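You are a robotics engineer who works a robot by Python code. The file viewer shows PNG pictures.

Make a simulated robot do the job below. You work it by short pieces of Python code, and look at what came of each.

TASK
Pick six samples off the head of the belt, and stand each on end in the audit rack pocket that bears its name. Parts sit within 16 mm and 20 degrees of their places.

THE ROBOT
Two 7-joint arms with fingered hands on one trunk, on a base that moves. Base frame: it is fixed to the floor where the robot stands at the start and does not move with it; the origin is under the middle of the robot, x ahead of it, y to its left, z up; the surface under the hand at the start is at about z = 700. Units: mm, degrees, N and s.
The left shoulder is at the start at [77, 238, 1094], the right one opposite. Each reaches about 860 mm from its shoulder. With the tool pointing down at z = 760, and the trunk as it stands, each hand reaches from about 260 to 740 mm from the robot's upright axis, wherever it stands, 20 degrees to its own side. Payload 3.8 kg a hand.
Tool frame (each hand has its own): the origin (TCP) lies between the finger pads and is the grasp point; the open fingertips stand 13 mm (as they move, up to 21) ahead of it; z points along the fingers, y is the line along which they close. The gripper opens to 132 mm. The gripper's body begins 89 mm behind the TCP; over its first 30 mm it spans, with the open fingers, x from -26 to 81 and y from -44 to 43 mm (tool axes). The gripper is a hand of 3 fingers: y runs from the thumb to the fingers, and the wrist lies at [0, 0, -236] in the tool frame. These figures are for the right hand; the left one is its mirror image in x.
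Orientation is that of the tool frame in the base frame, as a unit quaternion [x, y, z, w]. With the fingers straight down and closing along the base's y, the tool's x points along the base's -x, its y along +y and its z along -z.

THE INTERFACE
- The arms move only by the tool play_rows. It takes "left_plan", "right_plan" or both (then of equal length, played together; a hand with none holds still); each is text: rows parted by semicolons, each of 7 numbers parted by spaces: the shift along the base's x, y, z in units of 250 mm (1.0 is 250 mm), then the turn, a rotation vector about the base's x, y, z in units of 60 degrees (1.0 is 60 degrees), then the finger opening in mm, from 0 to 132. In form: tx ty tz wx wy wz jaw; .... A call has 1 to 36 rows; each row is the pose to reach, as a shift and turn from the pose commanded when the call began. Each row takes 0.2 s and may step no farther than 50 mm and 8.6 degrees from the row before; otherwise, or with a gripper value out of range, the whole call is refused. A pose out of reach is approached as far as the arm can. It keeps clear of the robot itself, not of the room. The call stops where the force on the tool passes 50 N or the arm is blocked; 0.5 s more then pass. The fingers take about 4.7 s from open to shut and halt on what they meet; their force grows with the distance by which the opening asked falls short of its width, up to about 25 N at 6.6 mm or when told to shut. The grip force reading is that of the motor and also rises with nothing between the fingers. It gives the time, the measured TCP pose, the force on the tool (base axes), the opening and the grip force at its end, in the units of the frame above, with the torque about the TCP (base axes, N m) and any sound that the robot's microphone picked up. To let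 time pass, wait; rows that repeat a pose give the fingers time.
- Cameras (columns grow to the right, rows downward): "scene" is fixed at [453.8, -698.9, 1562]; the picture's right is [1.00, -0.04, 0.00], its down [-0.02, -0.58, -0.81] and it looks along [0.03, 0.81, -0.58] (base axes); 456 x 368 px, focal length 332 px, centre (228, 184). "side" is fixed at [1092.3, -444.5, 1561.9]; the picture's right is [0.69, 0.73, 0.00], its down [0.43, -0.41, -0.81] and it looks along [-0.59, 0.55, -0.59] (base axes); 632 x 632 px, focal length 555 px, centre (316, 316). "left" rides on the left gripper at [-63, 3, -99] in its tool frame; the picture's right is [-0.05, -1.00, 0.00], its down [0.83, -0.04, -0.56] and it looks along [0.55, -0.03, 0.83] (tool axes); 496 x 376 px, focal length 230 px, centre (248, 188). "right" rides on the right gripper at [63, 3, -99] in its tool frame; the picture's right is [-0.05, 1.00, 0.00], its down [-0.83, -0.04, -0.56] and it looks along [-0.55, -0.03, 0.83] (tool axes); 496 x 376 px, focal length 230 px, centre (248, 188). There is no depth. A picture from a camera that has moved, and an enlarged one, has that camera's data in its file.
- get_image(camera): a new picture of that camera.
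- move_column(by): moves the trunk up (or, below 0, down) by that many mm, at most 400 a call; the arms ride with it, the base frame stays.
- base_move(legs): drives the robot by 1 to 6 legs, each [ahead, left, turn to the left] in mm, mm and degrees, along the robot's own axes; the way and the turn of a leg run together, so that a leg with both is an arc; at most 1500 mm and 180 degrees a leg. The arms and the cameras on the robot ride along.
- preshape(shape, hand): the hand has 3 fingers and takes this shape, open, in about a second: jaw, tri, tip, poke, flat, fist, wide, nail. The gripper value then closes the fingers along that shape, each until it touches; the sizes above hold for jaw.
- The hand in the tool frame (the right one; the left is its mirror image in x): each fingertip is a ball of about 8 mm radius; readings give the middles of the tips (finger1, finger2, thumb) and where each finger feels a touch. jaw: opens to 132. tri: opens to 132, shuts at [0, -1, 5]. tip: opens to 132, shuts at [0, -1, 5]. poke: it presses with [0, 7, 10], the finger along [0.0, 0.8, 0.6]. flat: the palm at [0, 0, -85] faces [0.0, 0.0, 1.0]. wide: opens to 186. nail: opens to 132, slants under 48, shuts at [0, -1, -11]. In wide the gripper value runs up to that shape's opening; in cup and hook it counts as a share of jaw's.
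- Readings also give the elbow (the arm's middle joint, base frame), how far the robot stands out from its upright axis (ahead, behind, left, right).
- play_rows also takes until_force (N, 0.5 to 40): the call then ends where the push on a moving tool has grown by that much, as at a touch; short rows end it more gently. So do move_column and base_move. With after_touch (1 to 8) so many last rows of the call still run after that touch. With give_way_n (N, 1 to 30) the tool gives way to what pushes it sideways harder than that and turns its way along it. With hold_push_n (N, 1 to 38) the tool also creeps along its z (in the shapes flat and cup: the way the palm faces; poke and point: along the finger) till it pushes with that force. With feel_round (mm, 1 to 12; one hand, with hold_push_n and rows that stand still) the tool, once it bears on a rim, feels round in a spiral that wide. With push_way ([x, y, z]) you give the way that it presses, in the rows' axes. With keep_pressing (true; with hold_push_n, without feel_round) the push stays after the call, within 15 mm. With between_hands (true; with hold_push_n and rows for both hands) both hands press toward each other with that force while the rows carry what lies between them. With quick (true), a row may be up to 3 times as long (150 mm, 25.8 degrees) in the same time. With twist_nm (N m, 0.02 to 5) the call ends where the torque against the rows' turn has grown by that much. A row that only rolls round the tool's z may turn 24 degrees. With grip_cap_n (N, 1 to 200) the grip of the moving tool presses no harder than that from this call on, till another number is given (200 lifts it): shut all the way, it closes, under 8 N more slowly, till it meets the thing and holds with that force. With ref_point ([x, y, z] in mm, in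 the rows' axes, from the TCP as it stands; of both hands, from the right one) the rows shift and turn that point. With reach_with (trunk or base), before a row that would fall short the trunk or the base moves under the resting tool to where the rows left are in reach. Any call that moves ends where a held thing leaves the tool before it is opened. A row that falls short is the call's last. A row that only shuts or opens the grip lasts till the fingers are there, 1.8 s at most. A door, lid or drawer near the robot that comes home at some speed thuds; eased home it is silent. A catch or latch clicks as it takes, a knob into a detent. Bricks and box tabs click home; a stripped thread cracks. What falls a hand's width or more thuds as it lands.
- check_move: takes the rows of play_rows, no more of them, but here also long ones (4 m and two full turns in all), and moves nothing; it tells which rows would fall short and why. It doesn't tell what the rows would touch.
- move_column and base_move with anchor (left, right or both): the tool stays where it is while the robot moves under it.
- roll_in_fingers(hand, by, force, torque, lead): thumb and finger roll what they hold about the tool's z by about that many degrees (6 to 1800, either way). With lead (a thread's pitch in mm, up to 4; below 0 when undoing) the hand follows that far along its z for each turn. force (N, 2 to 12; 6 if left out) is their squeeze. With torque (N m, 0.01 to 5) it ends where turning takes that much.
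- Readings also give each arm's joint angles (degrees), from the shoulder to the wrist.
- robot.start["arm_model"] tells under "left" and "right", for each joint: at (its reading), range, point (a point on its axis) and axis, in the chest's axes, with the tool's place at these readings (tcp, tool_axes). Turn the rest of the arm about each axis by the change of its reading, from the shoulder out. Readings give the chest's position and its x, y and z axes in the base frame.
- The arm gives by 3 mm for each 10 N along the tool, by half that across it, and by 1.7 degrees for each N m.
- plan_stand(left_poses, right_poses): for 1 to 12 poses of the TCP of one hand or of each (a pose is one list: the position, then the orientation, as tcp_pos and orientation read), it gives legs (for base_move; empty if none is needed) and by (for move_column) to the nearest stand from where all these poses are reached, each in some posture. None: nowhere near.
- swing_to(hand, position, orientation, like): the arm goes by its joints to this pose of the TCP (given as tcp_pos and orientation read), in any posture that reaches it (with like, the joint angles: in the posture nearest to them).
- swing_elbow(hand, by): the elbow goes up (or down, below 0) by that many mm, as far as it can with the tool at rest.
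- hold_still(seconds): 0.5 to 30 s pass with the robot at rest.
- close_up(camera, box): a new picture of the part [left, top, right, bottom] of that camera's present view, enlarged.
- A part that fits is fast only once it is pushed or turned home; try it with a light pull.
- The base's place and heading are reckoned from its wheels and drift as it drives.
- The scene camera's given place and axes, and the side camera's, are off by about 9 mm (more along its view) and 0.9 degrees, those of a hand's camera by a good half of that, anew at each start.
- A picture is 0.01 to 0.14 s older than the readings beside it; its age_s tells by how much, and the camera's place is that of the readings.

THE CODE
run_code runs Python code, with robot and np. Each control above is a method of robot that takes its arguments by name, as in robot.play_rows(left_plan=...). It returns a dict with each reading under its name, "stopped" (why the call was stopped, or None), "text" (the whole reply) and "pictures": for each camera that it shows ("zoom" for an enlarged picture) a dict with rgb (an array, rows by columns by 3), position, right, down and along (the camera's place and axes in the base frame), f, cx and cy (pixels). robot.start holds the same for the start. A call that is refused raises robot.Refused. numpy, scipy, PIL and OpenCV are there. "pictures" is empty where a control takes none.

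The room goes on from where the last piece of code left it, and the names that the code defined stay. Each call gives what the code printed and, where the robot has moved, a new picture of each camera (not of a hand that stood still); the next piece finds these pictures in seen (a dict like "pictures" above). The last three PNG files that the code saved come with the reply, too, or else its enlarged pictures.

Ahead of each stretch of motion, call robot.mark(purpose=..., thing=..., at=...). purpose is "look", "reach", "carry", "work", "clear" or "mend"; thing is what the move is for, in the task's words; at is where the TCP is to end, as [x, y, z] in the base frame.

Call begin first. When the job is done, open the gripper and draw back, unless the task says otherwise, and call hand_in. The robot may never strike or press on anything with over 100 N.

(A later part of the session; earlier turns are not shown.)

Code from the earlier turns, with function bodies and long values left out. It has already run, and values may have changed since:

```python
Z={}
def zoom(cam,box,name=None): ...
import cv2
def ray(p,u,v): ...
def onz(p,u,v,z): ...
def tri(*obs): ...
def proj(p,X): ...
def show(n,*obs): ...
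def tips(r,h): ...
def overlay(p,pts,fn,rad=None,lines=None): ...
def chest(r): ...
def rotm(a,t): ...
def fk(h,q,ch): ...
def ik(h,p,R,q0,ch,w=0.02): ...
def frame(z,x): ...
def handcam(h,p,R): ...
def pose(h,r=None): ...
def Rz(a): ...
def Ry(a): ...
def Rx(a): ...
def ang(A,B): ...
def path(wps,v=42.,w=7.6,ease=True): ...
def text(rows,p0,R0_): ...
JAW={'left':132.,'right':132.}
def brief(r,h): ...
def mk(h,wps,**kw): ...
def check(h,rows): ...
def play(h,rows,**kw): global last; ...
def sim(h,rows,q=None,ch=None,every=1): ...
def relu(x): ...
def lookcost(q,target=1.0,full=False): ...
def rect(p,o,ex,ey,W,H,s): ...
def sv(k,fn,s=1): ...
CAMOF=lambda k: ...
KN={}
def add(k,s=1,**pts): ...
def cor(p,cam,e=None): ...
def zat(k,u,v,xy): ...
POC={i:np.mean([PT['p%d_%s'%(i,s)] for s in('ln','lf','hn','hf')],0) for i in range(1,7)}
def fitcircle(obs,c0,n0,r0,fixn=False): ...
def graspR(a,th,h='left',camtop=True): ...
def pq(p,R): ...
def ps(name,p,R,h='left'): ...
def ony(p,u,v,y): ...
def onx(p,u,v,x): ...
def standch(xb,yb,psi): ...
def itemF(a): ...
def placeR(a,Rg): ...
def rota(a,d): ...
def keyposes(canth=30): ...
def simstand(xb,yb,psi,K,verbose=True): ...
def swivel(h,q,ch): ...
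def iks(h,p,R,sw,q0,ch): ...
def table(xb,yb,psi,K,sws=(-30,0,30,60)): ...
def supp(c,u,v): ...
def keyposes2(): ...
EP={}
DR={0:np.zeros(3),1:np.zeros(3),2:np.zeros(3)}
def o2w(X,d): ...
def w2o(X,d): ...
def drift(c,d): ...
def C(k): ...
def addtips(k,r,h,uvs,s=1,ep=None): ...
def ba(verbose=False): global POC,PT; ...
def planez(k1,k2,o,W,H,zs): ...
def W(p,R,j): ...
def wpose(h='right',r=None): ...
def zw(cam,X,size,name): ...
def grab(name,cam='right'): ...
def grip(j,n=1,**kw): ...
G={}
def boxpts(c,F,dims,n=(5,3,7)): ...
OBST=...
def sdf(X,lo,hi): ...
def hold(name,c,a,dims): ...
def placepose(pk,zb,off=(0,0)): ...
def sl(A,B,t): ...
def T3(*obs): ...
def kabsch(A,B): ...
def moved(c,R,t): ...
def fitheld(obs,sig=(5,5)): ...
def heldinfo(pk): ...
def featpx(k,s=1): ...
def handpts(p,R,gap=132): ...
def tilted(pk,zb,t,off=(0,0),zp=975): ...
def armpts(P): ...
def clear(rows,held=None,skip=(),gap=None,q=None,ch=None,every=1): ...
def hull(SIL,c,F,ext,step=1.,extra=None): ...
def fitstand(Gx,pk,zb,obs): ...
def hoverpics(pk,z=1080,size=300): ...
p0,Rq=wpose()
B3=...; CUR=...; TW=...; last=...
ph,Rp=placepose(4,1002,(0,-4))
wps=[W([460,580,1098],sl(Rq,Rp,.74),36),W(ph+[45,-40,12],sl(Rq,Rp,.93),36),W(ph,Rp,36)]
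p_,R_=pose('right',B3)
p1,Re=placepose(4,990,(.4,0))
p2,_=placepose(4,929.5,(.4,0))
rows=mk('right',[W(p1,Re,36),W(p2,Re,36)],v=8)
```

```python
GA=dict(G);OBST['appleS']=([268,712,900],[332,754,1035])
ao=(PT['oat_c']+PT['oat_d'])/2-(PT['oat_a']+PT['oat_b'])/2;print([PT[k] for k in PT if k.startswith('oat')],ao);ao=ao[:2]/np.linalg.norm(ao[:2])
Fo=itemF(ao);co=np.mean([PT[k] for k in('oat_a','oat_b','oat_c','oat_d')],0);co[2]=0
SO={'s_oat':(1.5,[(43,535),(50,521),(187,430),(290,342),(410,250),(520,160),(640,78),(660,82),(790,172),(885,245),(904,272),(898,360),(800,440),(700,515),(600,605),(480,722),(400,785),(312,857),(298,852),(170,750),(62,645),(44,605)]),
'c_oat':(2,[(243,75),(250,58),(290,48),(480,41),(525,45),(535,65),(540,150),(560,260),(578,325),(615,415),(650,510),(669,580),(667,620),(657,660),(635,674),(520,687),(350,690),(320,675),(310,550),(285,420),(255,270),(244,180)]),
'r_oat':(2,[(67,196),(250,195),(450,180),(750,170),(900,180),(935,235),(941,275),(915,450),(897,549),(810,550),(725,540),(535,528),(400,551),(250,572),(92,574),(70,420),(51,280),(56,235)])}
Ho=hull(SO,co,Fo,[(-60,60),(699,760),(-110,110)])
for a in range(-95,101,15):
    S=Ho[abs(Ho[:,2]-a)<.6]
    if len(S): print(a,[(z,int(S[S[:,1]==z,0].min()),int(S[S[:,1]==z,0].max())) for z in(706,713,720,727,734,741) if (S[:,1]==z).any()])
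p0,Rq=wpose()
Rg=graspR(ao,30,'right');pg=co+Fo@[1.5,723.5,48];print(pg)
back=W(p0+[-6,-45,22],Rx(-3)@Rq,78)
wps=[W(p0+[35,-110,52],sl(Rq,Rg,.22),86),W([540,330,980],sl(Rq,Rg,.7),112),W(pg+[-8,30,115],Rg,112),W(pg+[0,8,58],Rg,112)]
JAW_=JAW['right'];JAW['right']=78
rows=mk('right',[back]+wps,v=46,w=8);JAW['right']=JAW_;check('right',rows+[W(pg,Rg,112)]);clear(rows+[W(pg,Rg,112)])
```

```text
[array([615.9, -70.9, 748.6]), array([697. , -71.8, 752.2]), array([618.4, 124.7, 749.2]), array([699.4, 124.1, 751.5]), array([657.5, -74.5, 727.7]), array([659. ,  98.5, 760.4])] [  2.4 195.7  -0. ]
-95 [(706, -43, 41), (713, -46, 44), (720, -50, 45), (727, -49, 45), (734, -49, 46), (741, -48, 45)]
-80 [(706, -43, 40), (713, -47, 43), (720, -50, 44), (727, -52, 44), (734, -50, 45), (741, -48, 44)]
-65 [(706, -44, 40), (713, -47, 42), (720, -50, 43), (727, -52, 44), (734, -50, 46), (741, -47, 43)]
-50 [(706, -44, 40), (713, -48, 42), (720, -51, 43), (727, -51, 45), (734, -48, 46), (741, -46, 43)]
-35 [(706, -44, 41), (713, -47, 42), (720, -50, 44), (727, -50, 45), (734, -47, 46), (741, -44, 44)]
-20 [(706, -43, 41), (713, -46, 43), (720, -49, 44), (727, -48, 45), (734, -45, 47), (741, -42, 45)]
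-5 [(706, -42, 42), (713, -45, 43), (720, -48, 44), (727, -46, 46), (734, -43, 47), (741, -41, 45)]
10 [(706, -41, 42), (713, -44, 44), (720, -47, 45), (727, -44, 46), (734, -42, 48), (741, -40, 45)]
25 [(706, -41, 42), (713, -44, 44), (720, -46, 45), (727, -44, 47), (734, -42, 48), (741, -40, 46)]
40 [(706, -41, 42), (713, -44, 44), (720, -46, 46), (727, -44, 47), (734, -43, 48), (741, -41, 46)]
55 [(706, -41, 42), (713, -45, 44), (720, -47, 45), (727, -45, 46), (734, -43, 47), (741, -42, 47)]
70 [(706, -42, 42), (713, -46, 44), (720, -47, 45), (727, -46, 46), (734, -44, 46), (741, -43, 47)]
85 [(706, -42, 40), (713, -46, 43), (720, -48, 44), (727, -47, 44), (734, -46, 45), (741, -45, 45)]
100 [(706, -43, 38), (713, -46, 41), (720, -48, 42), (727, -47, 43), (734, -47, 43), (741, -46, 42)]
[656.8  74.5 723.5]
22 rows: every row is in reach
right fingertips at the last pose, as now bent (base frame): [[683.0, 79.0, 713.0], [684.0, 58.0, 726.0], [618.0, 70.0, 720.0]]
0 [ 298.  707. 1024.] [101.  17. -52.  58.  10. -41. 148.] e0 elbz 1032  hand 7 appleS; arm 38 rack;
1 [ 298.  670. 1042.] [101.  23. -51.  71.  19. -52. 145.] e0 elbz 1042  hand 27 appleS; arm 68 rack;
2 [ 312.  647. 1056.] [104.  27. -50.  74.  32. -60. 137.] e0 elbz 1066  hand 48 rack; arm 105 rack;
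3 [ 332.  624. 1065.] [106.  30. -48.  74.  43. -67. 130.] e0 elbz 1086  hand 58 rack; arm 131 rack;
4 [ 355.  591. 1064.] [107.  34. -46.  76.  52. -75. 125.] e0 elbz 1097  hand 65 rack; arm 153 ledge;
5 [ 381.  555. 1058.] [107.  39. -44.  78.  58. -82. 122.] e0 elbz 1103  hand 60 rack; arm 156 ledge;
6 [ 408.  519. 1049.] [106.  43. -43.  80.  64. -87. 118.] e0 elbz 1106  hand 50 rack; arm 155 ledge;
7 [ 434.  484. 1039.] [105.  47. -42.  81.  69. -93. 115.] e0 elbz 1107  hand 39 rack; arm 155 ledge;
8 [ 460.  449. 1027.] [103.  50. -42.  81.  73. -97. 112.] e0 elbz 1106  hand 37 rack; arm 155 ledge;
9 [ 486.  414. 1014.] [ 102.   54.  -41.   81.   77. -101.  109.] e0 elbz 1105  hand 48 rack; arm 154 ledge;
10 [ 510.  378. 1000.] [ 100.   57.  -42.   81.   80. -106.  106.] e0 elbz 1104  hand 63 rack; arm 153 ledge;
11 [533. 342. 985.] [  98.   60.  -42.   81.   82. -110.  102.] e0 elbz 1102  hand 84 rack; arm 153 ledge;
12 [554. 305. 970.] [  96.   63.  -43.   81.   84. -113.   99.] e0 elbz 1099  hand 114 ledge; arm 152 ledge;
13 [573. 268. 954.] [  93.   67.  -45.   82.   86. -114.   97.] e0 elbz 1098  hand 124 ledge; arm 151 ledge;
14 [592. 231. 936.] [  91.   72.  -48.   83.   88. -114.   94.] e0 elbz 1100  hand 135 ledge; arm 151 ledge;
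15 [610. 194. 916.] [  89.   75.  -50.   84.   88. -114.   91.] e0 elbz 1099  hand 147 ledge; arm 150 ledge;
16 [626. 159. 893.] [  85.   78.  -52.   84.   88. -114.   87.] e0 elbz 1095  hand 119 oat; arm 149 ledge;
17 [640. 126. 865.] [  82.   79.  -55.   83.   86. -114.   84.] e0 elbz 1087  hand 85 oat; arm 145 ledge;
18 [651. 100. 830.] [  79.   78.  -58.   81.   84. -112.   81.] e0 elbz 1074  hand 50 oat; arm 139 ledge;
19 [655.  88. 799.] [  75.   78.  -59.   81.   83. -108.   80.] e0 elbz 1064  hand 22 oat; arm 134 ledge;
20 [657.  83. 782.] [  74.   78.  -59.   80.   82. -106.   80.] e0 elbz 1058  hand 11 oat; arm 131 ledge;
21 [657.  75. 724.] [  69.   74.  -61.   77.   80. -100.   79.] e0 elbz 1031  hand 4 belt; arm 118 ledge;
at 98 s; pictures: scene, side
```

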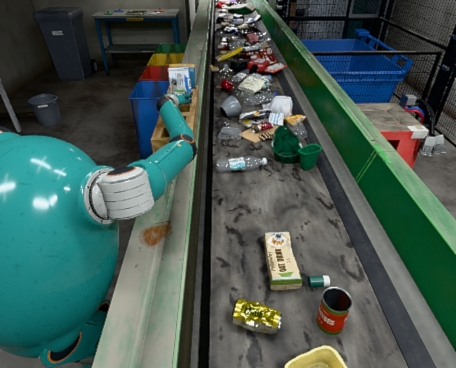

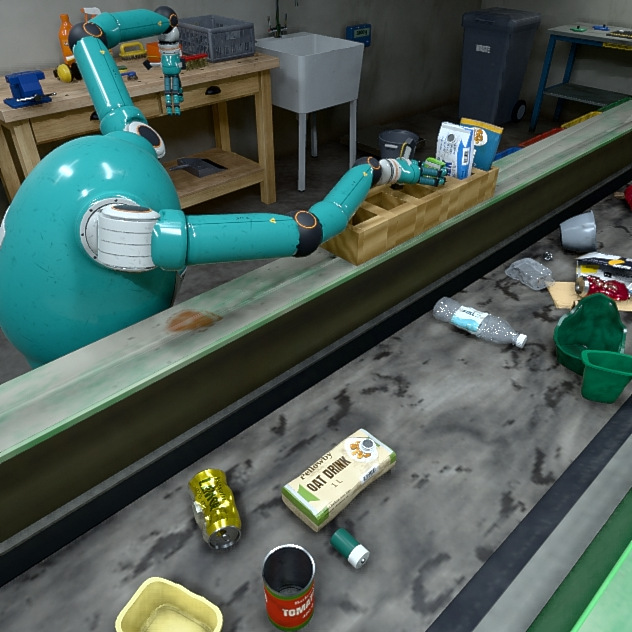

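```python
Rg=graspR(ao,27,'right');pg=co+Fo@[1.5,724,36]
wps=[W(p0+[35,-110,52],sl(Rq,Rg,.18),86),W([540,330,985],sl(Rq,Rg,.58),112),W(pg+[-8,30,115],sl(Rq,Rg,.95),112),W(pg+[0,8,58],Rg,112)]
robot.mark(purpose='clear',thing='apple juice carton',at=[float(x) for x in back[0]])
r=grip(78)
if r['right_finger_gap']>74 and not any(r.get('right_touch') or []):
    r=play('right',mk('right',[back],v=28))
    robot.mark(purpose='reach',thing='oat drink carton',at=[float(x) for x in w2o(pg,DR[CUR])])
    r=play('right',mk('right',wps,v=46,w=8));print(wpose()[0],pg)
    c=grab('r23');sv('r23','a.png',2);print({k:np.round(2*proj(c,PT[k])).tolist() for k in PT if k.startswith('oat')})
    c=zw('side',pg+[0,0,35],240,'s_t');overlay(c,TW('right'),'b.png',8)
    zw('side',np.r_[POC[4][:2],1030]+[0,40,0],280,'s_p4');sv('s_p4','c.png',1.5)
```

```text
t 99.7 stopped: None | pos [ 300.9  725.3 1013.9] z [0.131, 0.971, -0.2] x [0.069, 0.193, 0.979] | F [0.0, 0.1, -0.7] T [-0.01, 0.02, -0.03] gap 76.2 grip 0.1
  q [102.6, 12.9, -51.6, 48.0, 8.1, -34.0, 149.6] elbow [346.3, 207.8, 1038.1] chest [22.7, -10.4, 1094.8] base [5.5, -42.4, 58.6]
   left_mean force [-0.02, 0.03, -0.11]
   right_mean force [0.05, 0.06, -0.16]
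   right joints allow a turn about the tool's z of [100.0, -360.0]
t 100.6 stopped: None | pos [ 294.7  680.  1035.2] z [0.136, 0.957, -0.256] x [0.073, 0.248, 0.966] | F [-0.7, 0.0, 0.5] T [0.02, 0.03, 0.03] gap 76.3 grip 0.1
  q [99.7, 20.2, -50.2, 67.9, 13.4, -48.6, 146.2] elbow [384.2, 190.0, 1032.0] chest [22.7, -10.2, 1094.8] base [5.4, -42.3, 58.6]
   right joints allow a turn about the tool's z of [90.0, -360.0]
t 105.2 stopped: None | pos [652.5  68.6 781.4] z [-0.013, -0.456, -0.89] x [0.007, 0.89, -0.456] | F [0.6, -0.4, 0.2] T [0.01, -0.01, 0.02] gap 110.4 grip 0.1
  q [67.4, 80.1, -51.6, 84.0, 81.7, -105.0, 79.4] elbow [574.5, -102.0, 1058.8] chest [23.7, -10.0, 1093.5] base [5.5, -42.4, 58.6]
   right joints allow a turn about the tool's z of [90.0, -250.0]
[657.5  71.8 781.4] [656.6  62.5 724. ]
{'oat_a': [430.0, 449.0], 'oat_b': [574.0, 451.0], 'oat_c': [268.0, 102.0], 'oat_d': [688.0, 86.0], 'oat_e': [503.0, 416.0], 'oats': [484.0, 234.0]}
at 105 s; pictures: scene, right, side, a.png, b.png, c.png
```

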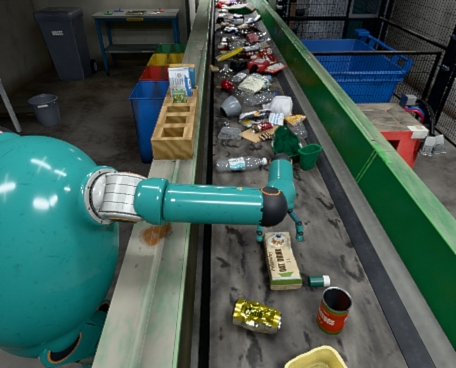

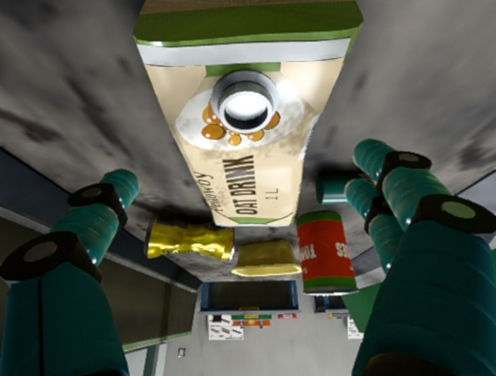

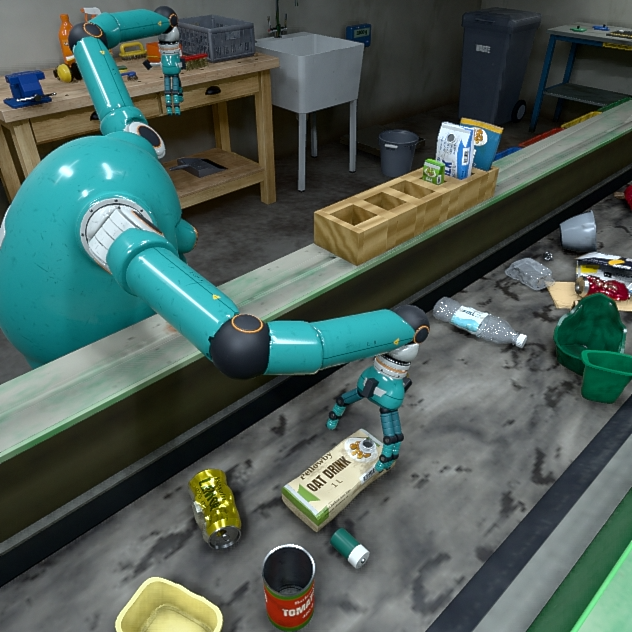

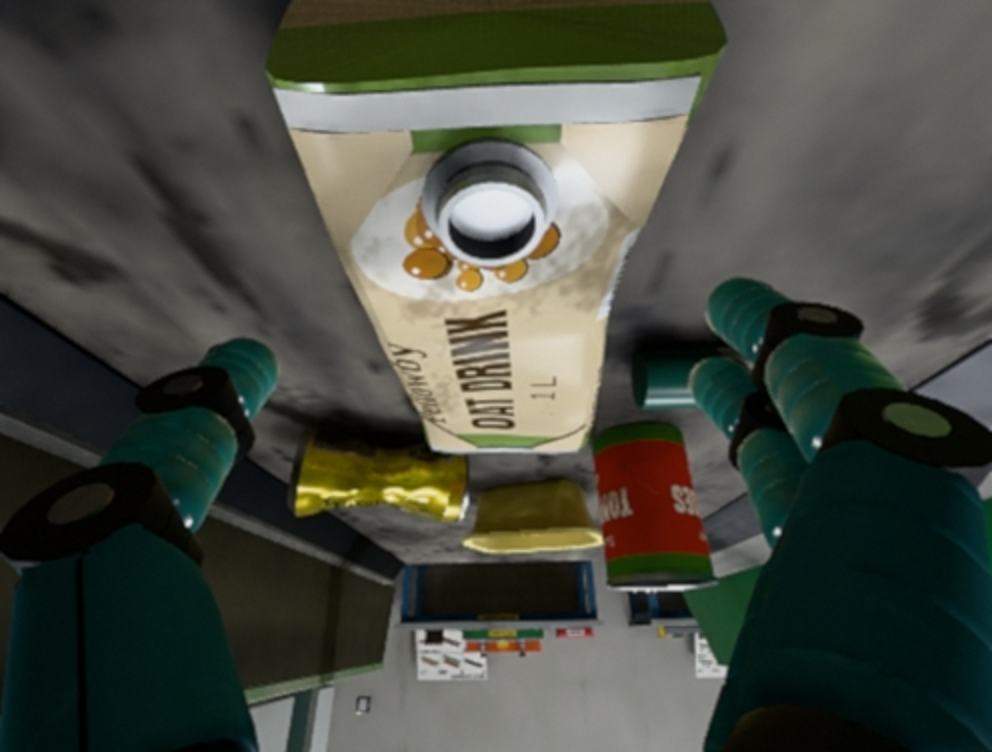

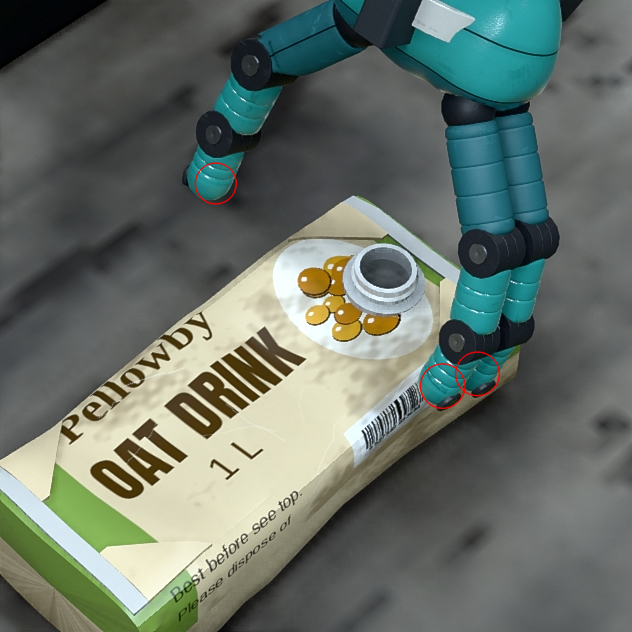

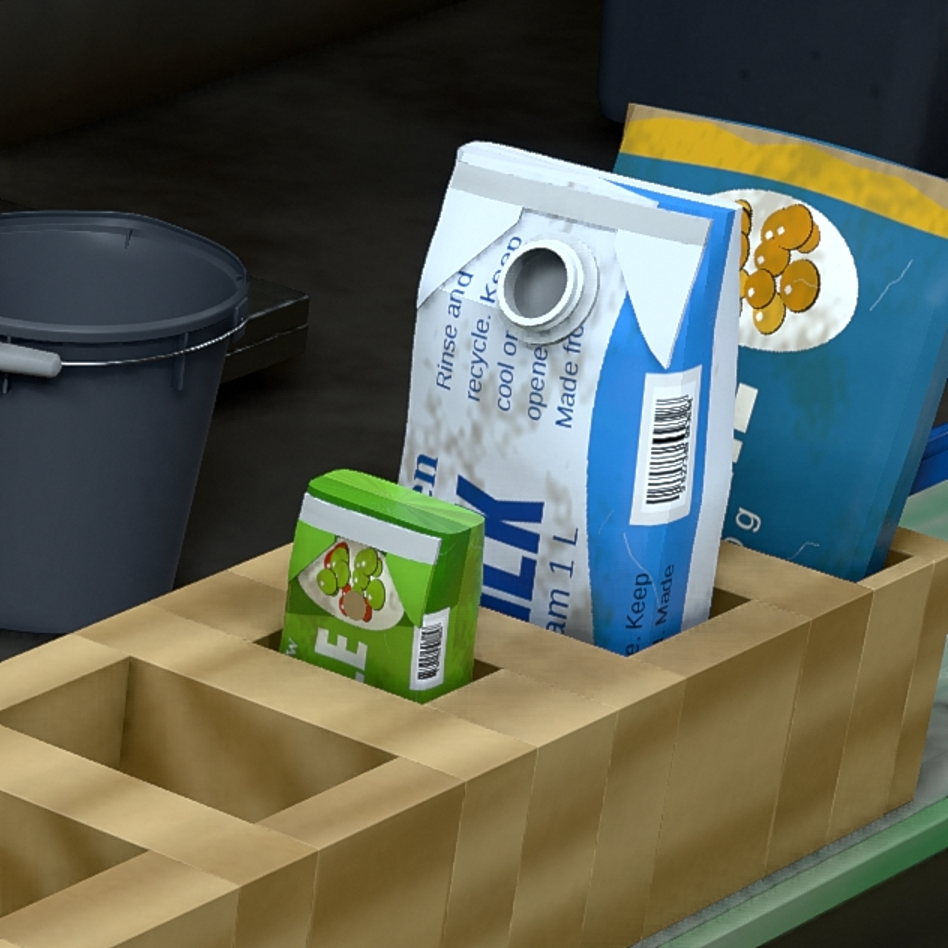

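```python
zoom('right',[135,200,245,283],'r_can2');EP['r_can2']=3
add('r23',2,oat_c=(275,91),oat_d=(701,76),oats=(491,222),oat_a=(434,450),oat_b=(578,451))
ba()
co=np.mean([PT[k] for k in('oat_a','oat_b','oat_c','oat_d')],0);co[2]=0;pg=co+Fo@[1.2,724.5,37]
r=play('right',mk('right',[W(pg+[0,2,25],Rg,110),W(pg,Rg,106)],v=16))
hold('oat',co+Fo@[-0.7,727,0],ao,[93,53,200]);p_,R_=wpose();G['feat']={k:R_.T@(PT[k]-p_) for k in PT if k.startswith('oat')}
if r['stopped'] is None and np.linalg.norm(r['right_ft_force'])<3:
    r=grip(68,grip_cap_n=18);print(r['right_fingertips'])
grab('r24');sv('r24','b.png',2);featpx('r24',2)
zw('side',pg+[0,-30,20],280,'s_t');sv('s_t','c.png',1.3);featpx('s_t',1.3);sv('r_can2','a.png',2)
```

```text
side [-4.43, -1.7, -1.72, -0.14, 0.27, 0.1]
scene [3.91, 1.63, 5.44, -0.26, -0.03, 0.02]
left [3.31, -3.96, -5.37, 0.31, 0.28, 0.58]
right [1.0, -0.67, -0.14, 0.33, 0.23, -0.17]
drift 1 [1.76, -1.34, -0.07]
drift 2 [3.02, -1.18, 0.12]
drift 3 [2.74, 0.36, 0.14]
rms 0.6827659510398949
  big ('l2_c', 'p6_hf', 359.5, 342.5) [-0.8 -2.5]
  big ('s_rt', 'right_0.0_1', np.float64(554.5), np.float64(284.5)) [ 2.3 -0.3]
  big ('s_rt2', 'right_13.3_1', np.float64(238.5), np.float64(504.5)) [-2.5  0. ]
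  big ('c_rt3', 'right_22.0_0', np.float64(283.25), np.float64(321.25)) [ 2.9 -1.7]
  big ('r3f', 'right_22.0_0', np.float64(395.25), np.float64(157.75)) [ 2.1 -2.7]
  big ('r3f', 'right_22.0_1', np.float64(381.25), np.float64(194.25)) [ 2.7 -0.7]
  big ('r4', 'pen1', 303.75, 266.75) [ 1.5 -4. ]
  big ('s_rt4', 'happ_a', 56.333333333333336, 415.66666666666663) [-1.4 -2.2]
  big ('s_rt4', 'happ_b', 146.33333333333334, 505.0) [-1.6 -1.6]
{1: array([296. , 432.1, 985.6]), 2: array([297. , 542.6, 985.6]), 3: array([298.5, 645.9, 985.7]), 4: array([299.6, 732.6, 985.7]), 5: array([300.8, 818.8, 985.4]), 6: array([301.6, 901.7, 985.3])}
t 106.6 stopped: None | pos [654.   60.5 726.6] z [-0.012, -0.45, -0.893] x [0.02, 0.893, -0.45] | F [0.2, 0.3, -0.3] T [0.04, 0.01, -0.02] gap 103.4 grip 0.1
  q [64.0, 77.3, -54.8, 81.3, 79.3, -97.8, 79.7] elbow [569.4, -102.9, 1032.5] chest [23.7, -10.0, 1093.3] base [5.5, -42.4, 58.6]
   right joints allow a turn about the tool's z of [90.0, -250.0]
t 107.9 stopped: None | pos [653.9  60.7 726.9] z [-0.012, -0.447, -0.894] x [0.02, 0.894, -0.447] | F [-0.3, 0.0, -0.1] T [0.02, 0.01, 0.02] gap 84.2 grip 18.2
  q [64.0, 77.4, -54.7, 81.3, 79.4, -97.8, 79.7] elbow [569.4, -102.9, 1032.5] chest [23.7, -10.0, 1093.3] base [5.5, -42.4, 58.6]
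   left_mean force [0.22, -0.01, 0.07]
   right_mean force [0.08, 0.16, -0.03]
   right_touch [[10.8, 43.6, 5.5], [-12.2, 45.2, 5.1], [0.3, -46.3, 4.7]]
   right joints allow a turn about the tool's z of [90.0, -250.0]
[[11.0, 49.2, 4.6], [-11.3, 49.6, 4.6], [-0.1, -50.9, 5.8]]
r24 {'oat_a': (427, 559), 'oat_b': (595, 561), 'oat_c': (134, 307), 'oat_d': (838, 286), 'oat_e': (511, 513), 'oats': (491, 456)}
s_t {'oat_a': (103, 509), 'oat_b': (272, 662), 'oat_c': (514, 200), 'oat_d': (685, 324), 'oat_e': (181, 634), 'oats': (550, 281)}
at 108 s; pictures: scene, right, side, b.png, c.png, a.png
```

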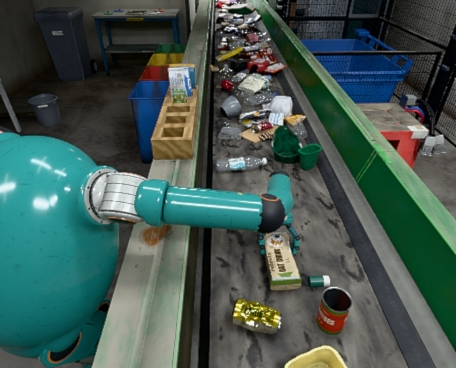

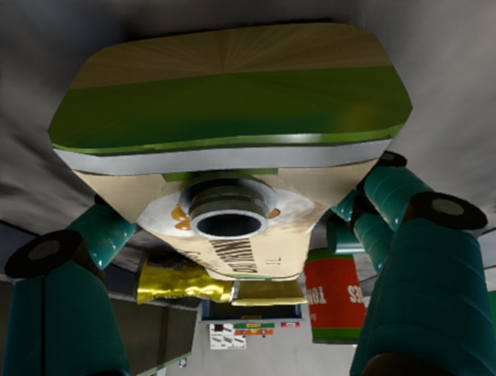

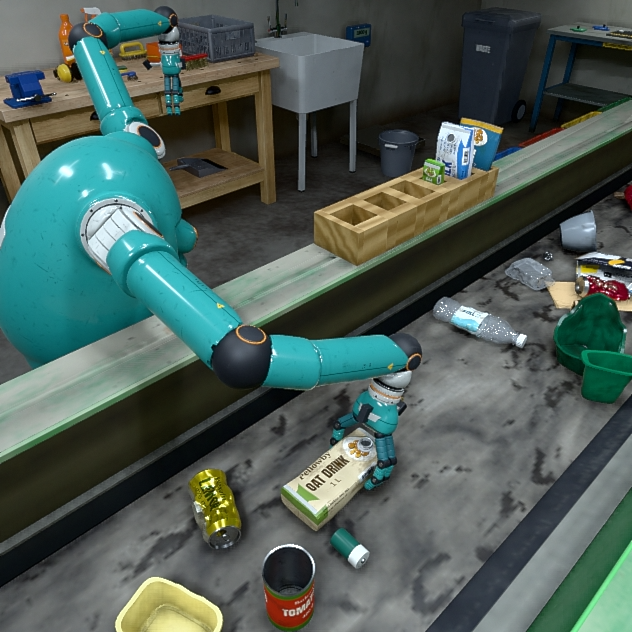

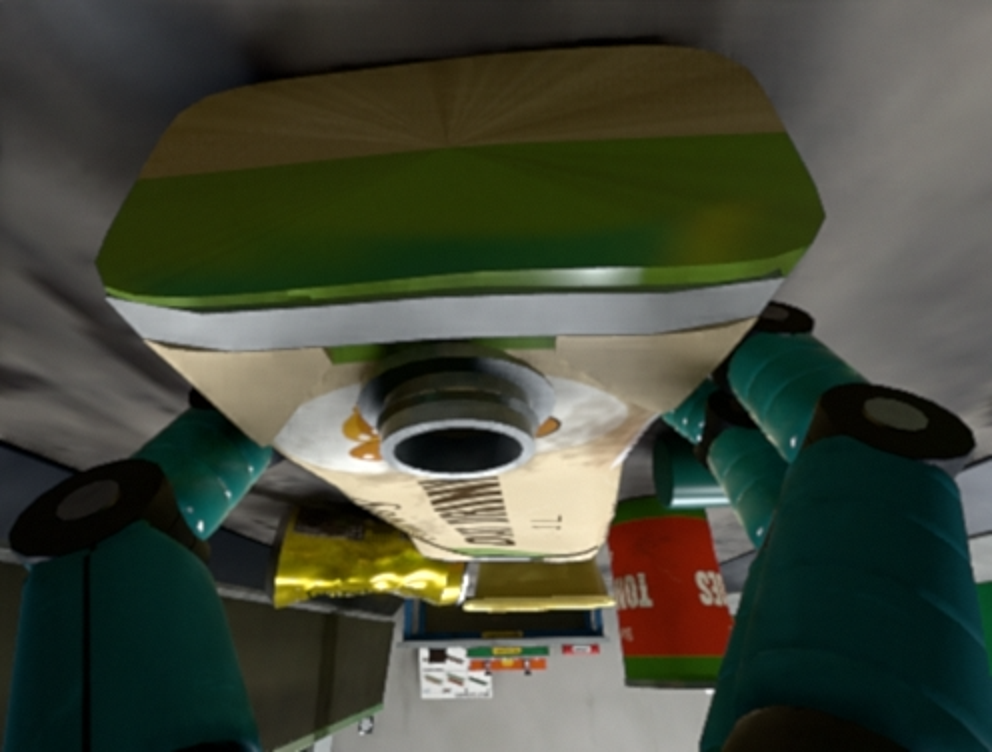

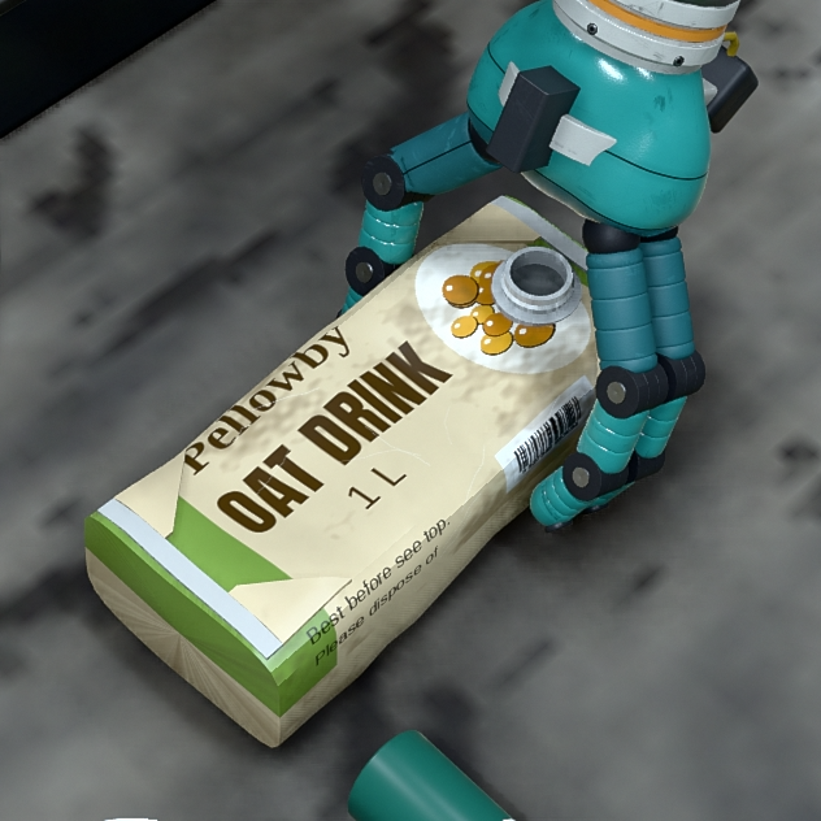

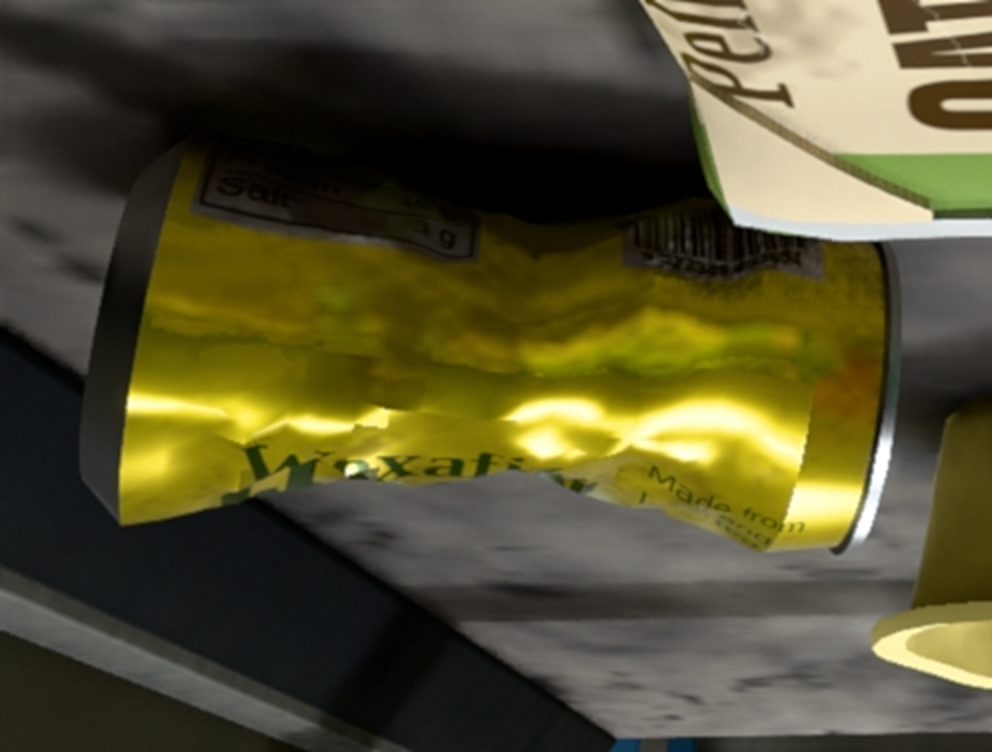

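```python
fitheld([('s_t',1.3,dict(oat_a=(98,511),oat_b=(270,660),oat_c=(501,197),oats=(539,272),oat_e=(178,634))),('r24',2,dict(oat_c=(105,296),oat_d=(781,277),oats=(458,447),oat_a=(425,559),oat_b=(592,560)))])
del OBST['oat']
ph,Rp=placepose(3,1002,(0,-2));pe,_=placepose(3,908)
robot.mark(purpose='carry',thing='oat drink carton',at=[float(x) for x in w2o(pe,DR[CUR])])
p0,Rq=wpose()
r=play('right',mk('right',[W(p0+[0,4,50],Rq,68)],v=16))
def slip(k0,k1,box):
    l,t,r_,b=box;A,B=[cv2.cvtColor(Z[k]['rgb'],cv2.COLOR_RGB2GRAY) for k in(k0,k1)]
    m=cv2.matchTemplate(B[t-12:b+12,l-12:r_+12],A[t:b,l:r_],cv2.TM_CCOEFF_NORMED);_,mx,_,loc=cv2.minMaxLoc(m);return loc[0]-12,loc[1]-12,round(mx,2)
grab('r25');print('slip px',slip('r24','r25',(170,170,290,245)),slip('r24','r25',(215,245,290,275)))
p0,Rq=wpose()
wps=[W([640,150,910],sl(Rq,Rp,.2),68),W([520,420,1105],sl(Rq,Rp,.65),68),W(ph+[45,-45,16],sl(Rq,Rp,.95),68),W(ph,Rp,68)]
rows=mk('right',wps,v=38,w=6.5);check('right',rows);clear(rows,G['pts'],gap=88)
```

```text
in-hand change [0.07, -3.91, 1.44, -0.98, -0.43, -0.95] res [0.4 0.6 0.5 1.4 0.2 0.7 0.5 0.1 0.8 0.2]
t 109.4 stopped: None | pos [652.7  63.5 776.6] z [-0.012, -0.447, -0.894] x [0.02, 0.894, -0.447] | F [0.3, -1.1, -0.3] T [0.04, -0.01, -0.04] gap 84.1 grip 17.4
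  q [66.7, 80.9, -52.2, 85.0, 82.0, -103.1, 80.4] elbow [570.8, -108.9, 1057.4] chest [23.8, -10.0, 1093.3] base [5.5, -42.4, 58.6]
   right_touch [[11.5, 43.8, 4.5], [-11.6, 45.0, 5.3], [-0.8, -45.8, 3.7]]
   right joints allow a turn about the tool's z of [90.0, -250.0]
slip px (0, 1, 0.99) (0, 0, 0.94)
24 rows: every row is in reach
right fingertips at the last pose, as now bent (base frame): [[348.0, 653.0, 1145.0], [349.0, 642.0, 1123.0], [247.0, 648.0, 1137.0]]
0 [655.  74. 793.] [  68.   82.  -51.   86.   84. -104.   81.] e0 elbz 1065  hand 74 belt; arm 133 ledge; obj 31 battery;
1 [653.  91. 826.] [  70.   84.  -48.   88.   86. -104.   81.] e0 elbz 1079  hand 107 belt; arm 139 ledge; obj 52 battery;
2 [649. 110. 857.] [  72.   86.  -46.   89.   88. -105.   82.] e0 elbz 1090  hand 139 belt; arm 144 ledge; obj 79 battery;
3 [644. 131. 887.] [  75.   86.  -43.   89.   90. -106.   83.] e0 elbz 1099  hand 170 belt; arm 144 ledge; obj 108 battery;
4 [639. 155. 915.] [  78.   85.  -41.   89.   91. -106.   84.] e0 elbz 1105  hand 184 ledge; arm 145 ledge; obj 140 battery;
5 [632. 180. 941.] [  81.   84.  -40.   88.   92. -106.   86.] e0 elbz 1109  hand 184 ledge; arm 146 ledge; obj 161 belt;
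6 [623. 206. 966.] [  85.   82.  -39.   88.   92. -106.   87.] e0 elbz 1113  hand 184 ledge; arm 147 ledge; obj 173 skirt;
7 [613. 233. 989.] [  88.   80.  -38.   86.   92. -106.   89.] e0 elbz 1116  hand 187 ledge; arm 148 ledge; obj 176 skirt;
8 [ 602.  261. 1011.] [  92.   77.  -37.   85.   91. -106.   91.] e0 elbz 1120  hand 188 ledge; arm 149 ledge; obj 169 ledge;
9 [ 590.  289. 1032.] [  95.   75.  -37.   84.   90. -105.   93.] e0 elbz 1123  hand 177 rack; arm 150 ledge; obj 158 ledge;
10 [ 576.  318. 1051.] [  98.   72.  -36.   83.   89. -103.   94.] e0 elbz 1127  hand 162 rack; arm 151 ledge; obj 147 ledge;
11 [ 562.  347. 1069.] [ 100.   69.  -36.   82.   87. -101.   96.] e0 elbz 1131  hand 151 rack; arm 152 ledge; obj 137 ledge;
12 [ 546.  376. 1085.] [103.  66. -36.  81.  85. -98.  98.] e0 elbz 1134  hand 145 rack; arm 153 ledge; obj 127 ledge;
13 [ 529.  406. 1099.] [104.  63. -36.  80.  83. -95. 100.] e0 elbz 1135  hand 142 rack; arm 153 ledge; obj 107 rack;
14 [ 509.  435. 1111.] [106.  60. -37.  80.  80. -91. 102.] e0 elbz 1135  hand 139 rack; arm 154 ledge; obj 87 rack;
15 [ 487.  463. 1122.] [107.  56. -37.  80.  77. -88. 104.] e0 elbz 1135  hand 138 rack; arm 154 ledge; obj 64 rack;
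16 [ 462.  489. 1131.] [108.  53. -38.  80.  74. -85. 107.] e0 elbz 1135  hand 139 rack; arm 155 ledge; obj 40 rack;
17 [ 436.  514. 1140.] [109.  50. -38.  80.  71. -81. 110.] e0 elbz 1134  hand 143 rack; arm 155 ledge; obj 20 rack;
18 [ 410.  538. 1146.] [110.  46. -39.  79.  67. -78. 113.] e0 elbz 1133  hand 150 rack; arm 155 ledge; obj 21 rack;
19 [ 382.  563. 1151.] [111.  43. -41.  79.  62. -74. 116.] e0 elbz 1131  hand 154 rack; arm 156 ledge; obj 26 rack;
20 [ 356.  588. 1154.] [111.  39. -42.  77.  58. -70. 119.] e0 elbz 1127  hand 149 rack; arm 156 ledge; obj 29 rack;
21 [ 330.  614. 1151.] [112.  34. -44.  74.  53. -66. 121.] e0 elbz 1123  hand 140 appleS; arm 156 ledge; obj 27 rack;
22 [ 311.  633. 1143.] [112.  31. -45.  71.  49. -62. 123.] e0 elbz 1118  hand 118 appleS; arm 156 ledge; obj 20 rack;
23 [ 301.  643. 1138.] [112.  29. -46.  70.  48. -60. 124.] e0 elbz 1115  hand 106 appleS; arm 156 ledge; obj 15 rack;
at 109 s; pictures: scene, right, side
```

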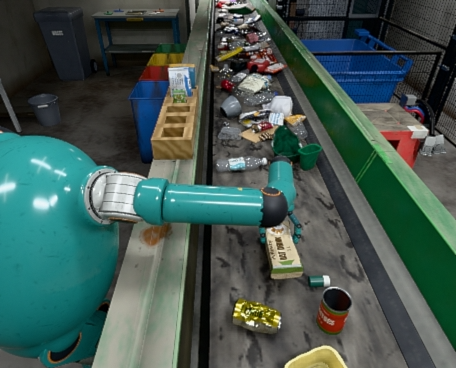

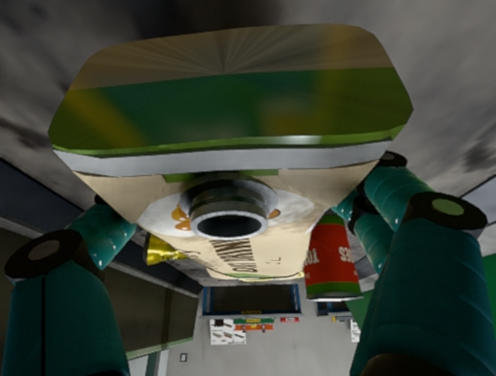

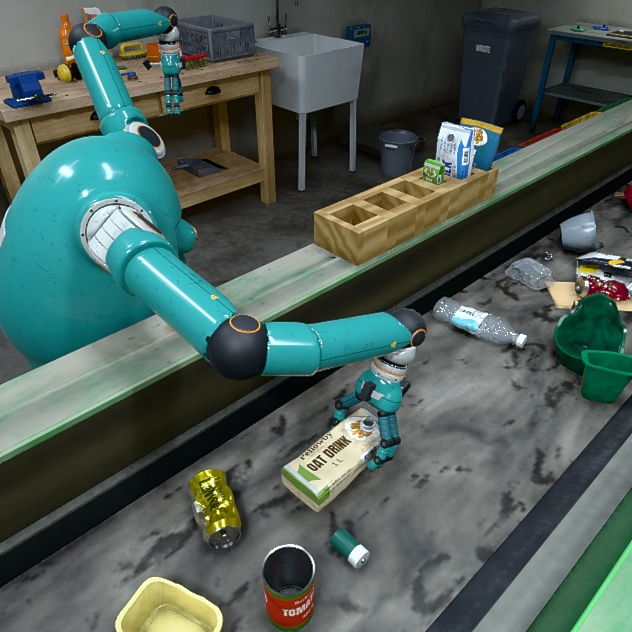

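```python
wps=[W([640,150,915],sl(Rq,Rp,.2),68),W([520,420,1118],sl(Rq,Rp,.65),68),W(ph+[45,-45,18],sl(Rq,Rp,.95),68),W(ph,Rp,68)]
r=play('right',mk('right',wps,v=38,w=6.5));heldinfo(3);hoverpics(3)
```

```text
t 114.8 stopped: None | pos [ 300.1  643.6 1137.6] z [-0.006, 0.896, -0.445] x [0.03, 0.445, 0.895] | F [-1.4, 0.7, 0.4] T [0.0, 0.0, 0.01] gap 84.1 grip 18.1
  q [113.0, 29.1, -47.6, 69.1, 48.3, -59.5, 124.6] elbow [415.7, 184.5, 1121.0] chest [23.7, -10.2, 1093.7] base [5.5, -42.4, 58.6]
   right_touch [[11.3, 43.8, 5.5], [-12.2, 44.1, 5.1], [-0.3, -46.0, 4.5]]
   right joints allow a turn about the tool's z of [100.0, -320.0]
bottom centre [ 299.6  645.3 1001.3] off pocket [ 1.1 -0.6] turn off (x,y,z) [-0.1 -0.1 -0.3]
r_t {'oat_a': (426, 557), 'oat_b': (595, 560), 'oat_c': (96, 290), 'oat_d': (798, 261), 'oat_e': (510, 511), 'oats': (459, 442)}
s_t {'oat_a': (314, 689), 'oat_b': (501, 766), 'oat_c': (370, 76), 'oat_d': (578, 133), 'oat_e': (452, 717), 'oats': (443, 199)}
c_t {'oat_a': (371, 581), 'oat_b': (571, 581), 'oat_c': (314, 80), 'oat_d': (532, 79), 'oat_e': (480, 566), 'oats': (428, 158)}
pocket in hand cam {'ln': [414.0, 585.0], 'hn': [610.0, 579.0], 'lf': [422.0, 461.0], 'hf': [594.0, 454.0]}
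at 115 s; pictures: scene, right, side, a.png, b.png, c.png
```

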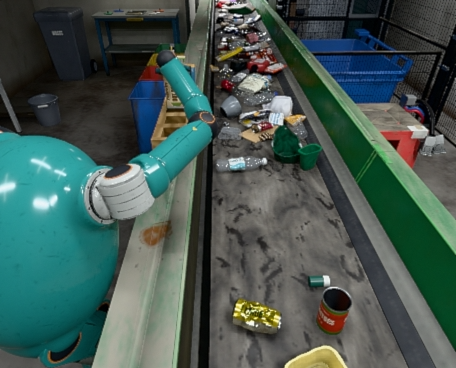

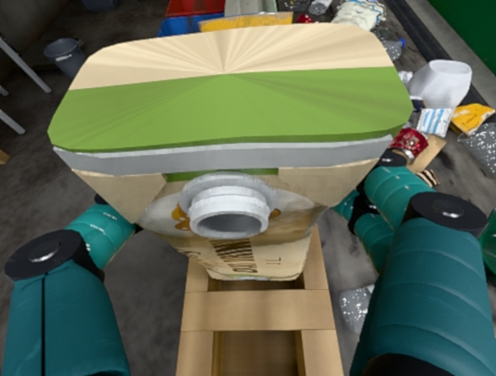

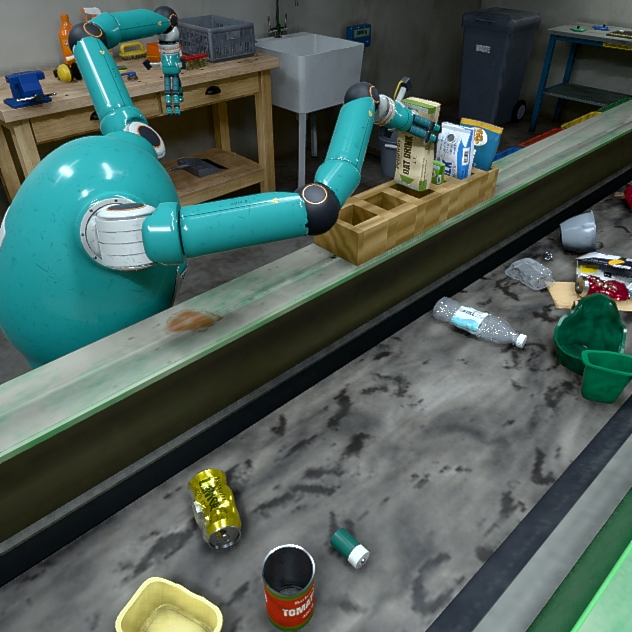

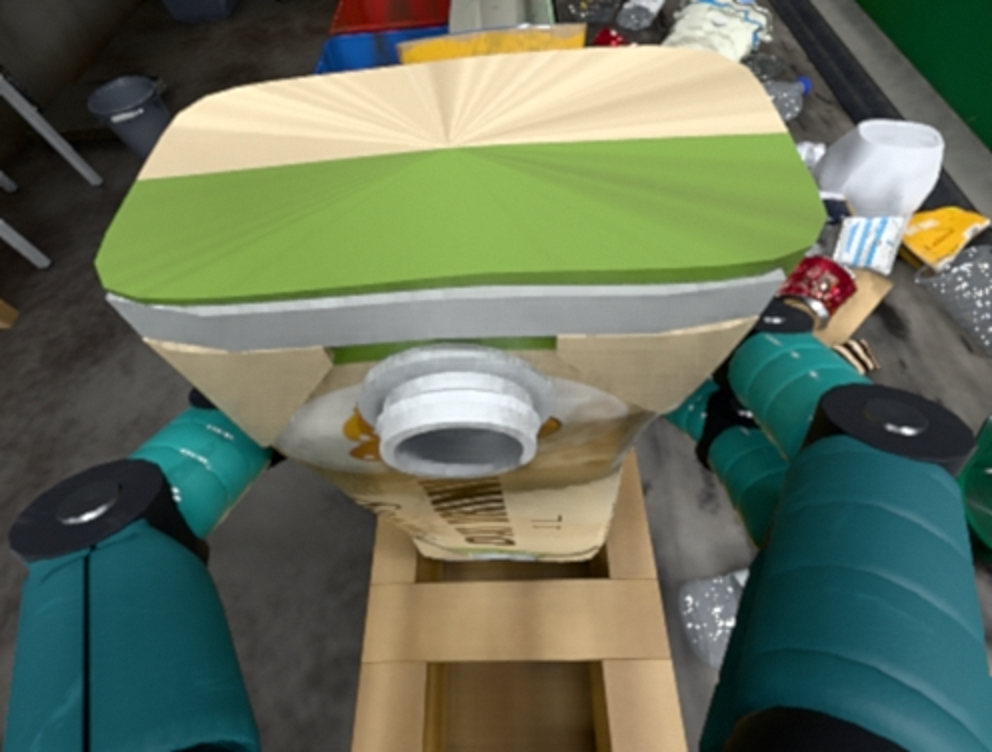

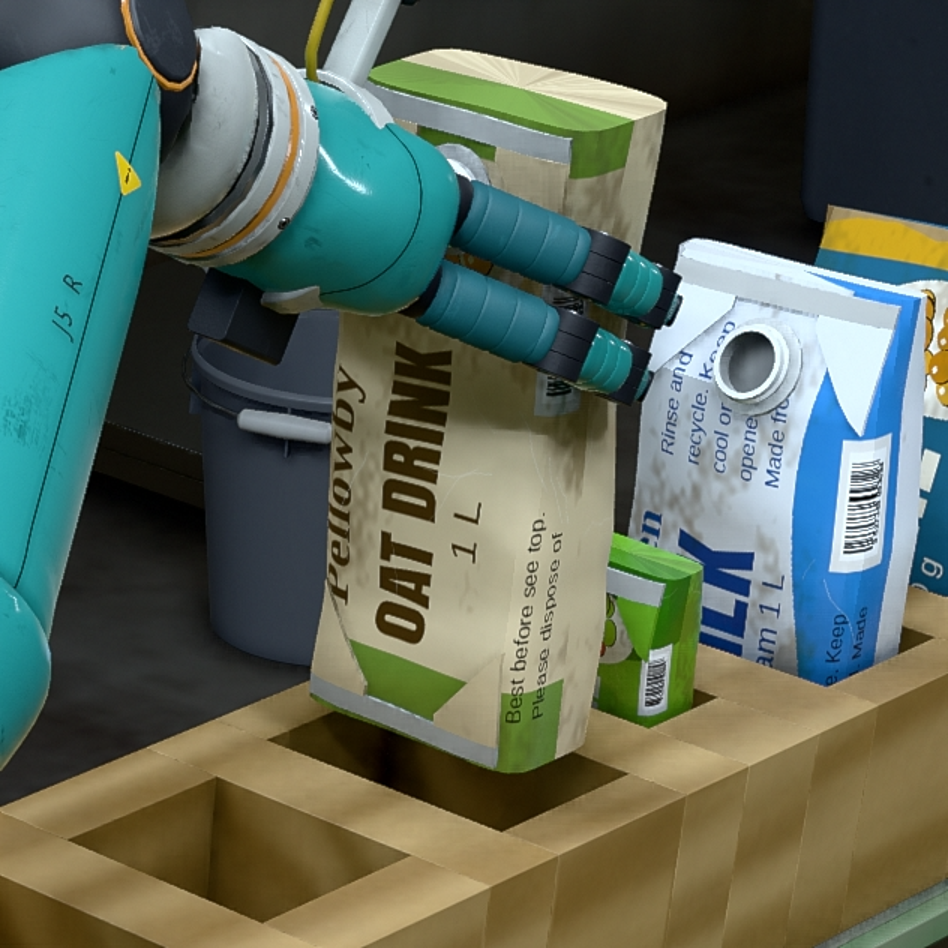

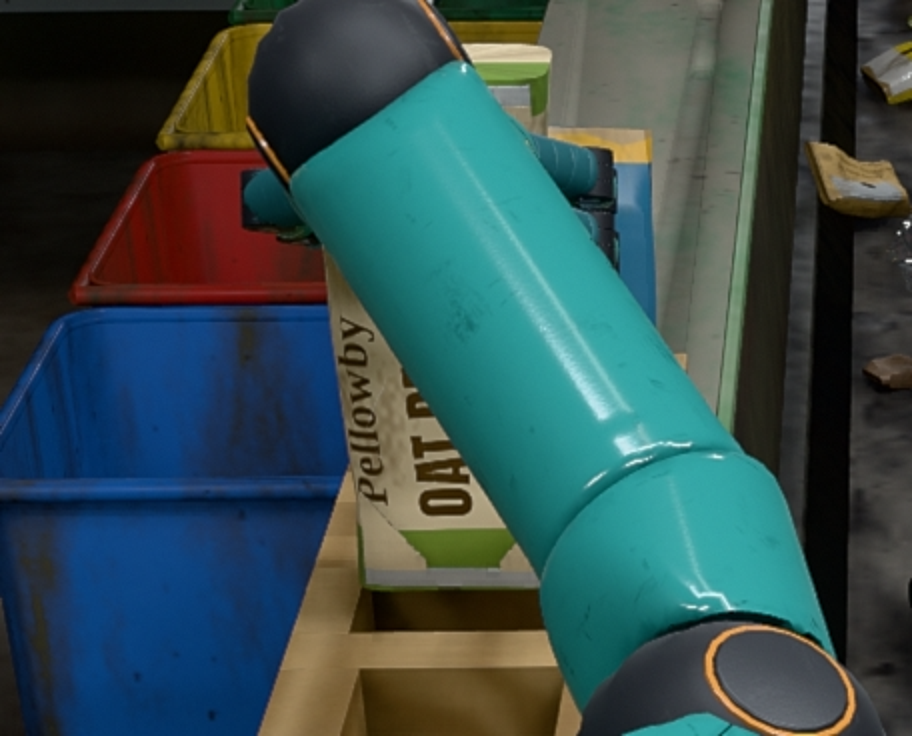

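```python
fitheld([('s_t',1.5,dict(oat_a=(311,694),oat_b=(496,768),oat_d=(572,140))),('c_t',2,dict(oat_a=(367,585),oat_d=(529,86))),('r_t',2,dict(oat_c=(105,296),oat_d=(781,274),oats=(458,447),oat_a=(425,559),oat_b=(592,560)))])
heldinfo(3)
c=C('c_t')
print('left',[ony(c,u/2,v/2,635)[[0,2]] for u,v in[(359,570),(355,500),(343,420),(330,330),(325,260)]])
print([PT['p3_'+s] for s in('ln','hn','lf','hf')],onz(c,349/2,633/2,985.6))
print([onz(C('s_t'),u/1.5,v/1.5,1001) for u,v in[(583,745),(555,760),(520,773),(310,697)]],[onz(C('s_t'),u/1.5,v/1.5,985.6) for u,v in[(268,740),(503,831),(628,775)]])
```

```text
in-hand change [-1.94, -0.81, 0.85, -0.05, -0.07, 0.12] res [0.3 0.8 0.8 0.5 0.6 0.6 0.1 0.4 0.8 0.5]
bottom centre [298.5 645.  999.2] off pocket [-0.  -0.9] turn off (x,y,z) [-0.2  0.  -0.4]
left [array([ 252. , 1003.3]), array([ 253.7, 1032.9]), array([ 252.5, 1065.9]), array([ 251.5, 1102. ]), array([ 252.7, 1129.2])]
[array([248.6, 613.3, 985.8]), array([347.6, 612.5, 985.7]), array([249.5, 679.2, 985.7]), array([348.5, 678.4, 985.5])] [248.5 613.3 985.6]
[array([ 343.6,  656.3, 1001. ]), array([ 344.6,  640.2, 1001. ]), array([ 343.1,  623.9, 1001. ]), array([ 257.7,  622.3, 1001. ])] [array([248.5, 613.7, 985.6]), array([346.7, 613.4, 985.6]), array([348. , 677.7, 985.6])]
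at 115 s; pictures: none, as the robot has not moved
```

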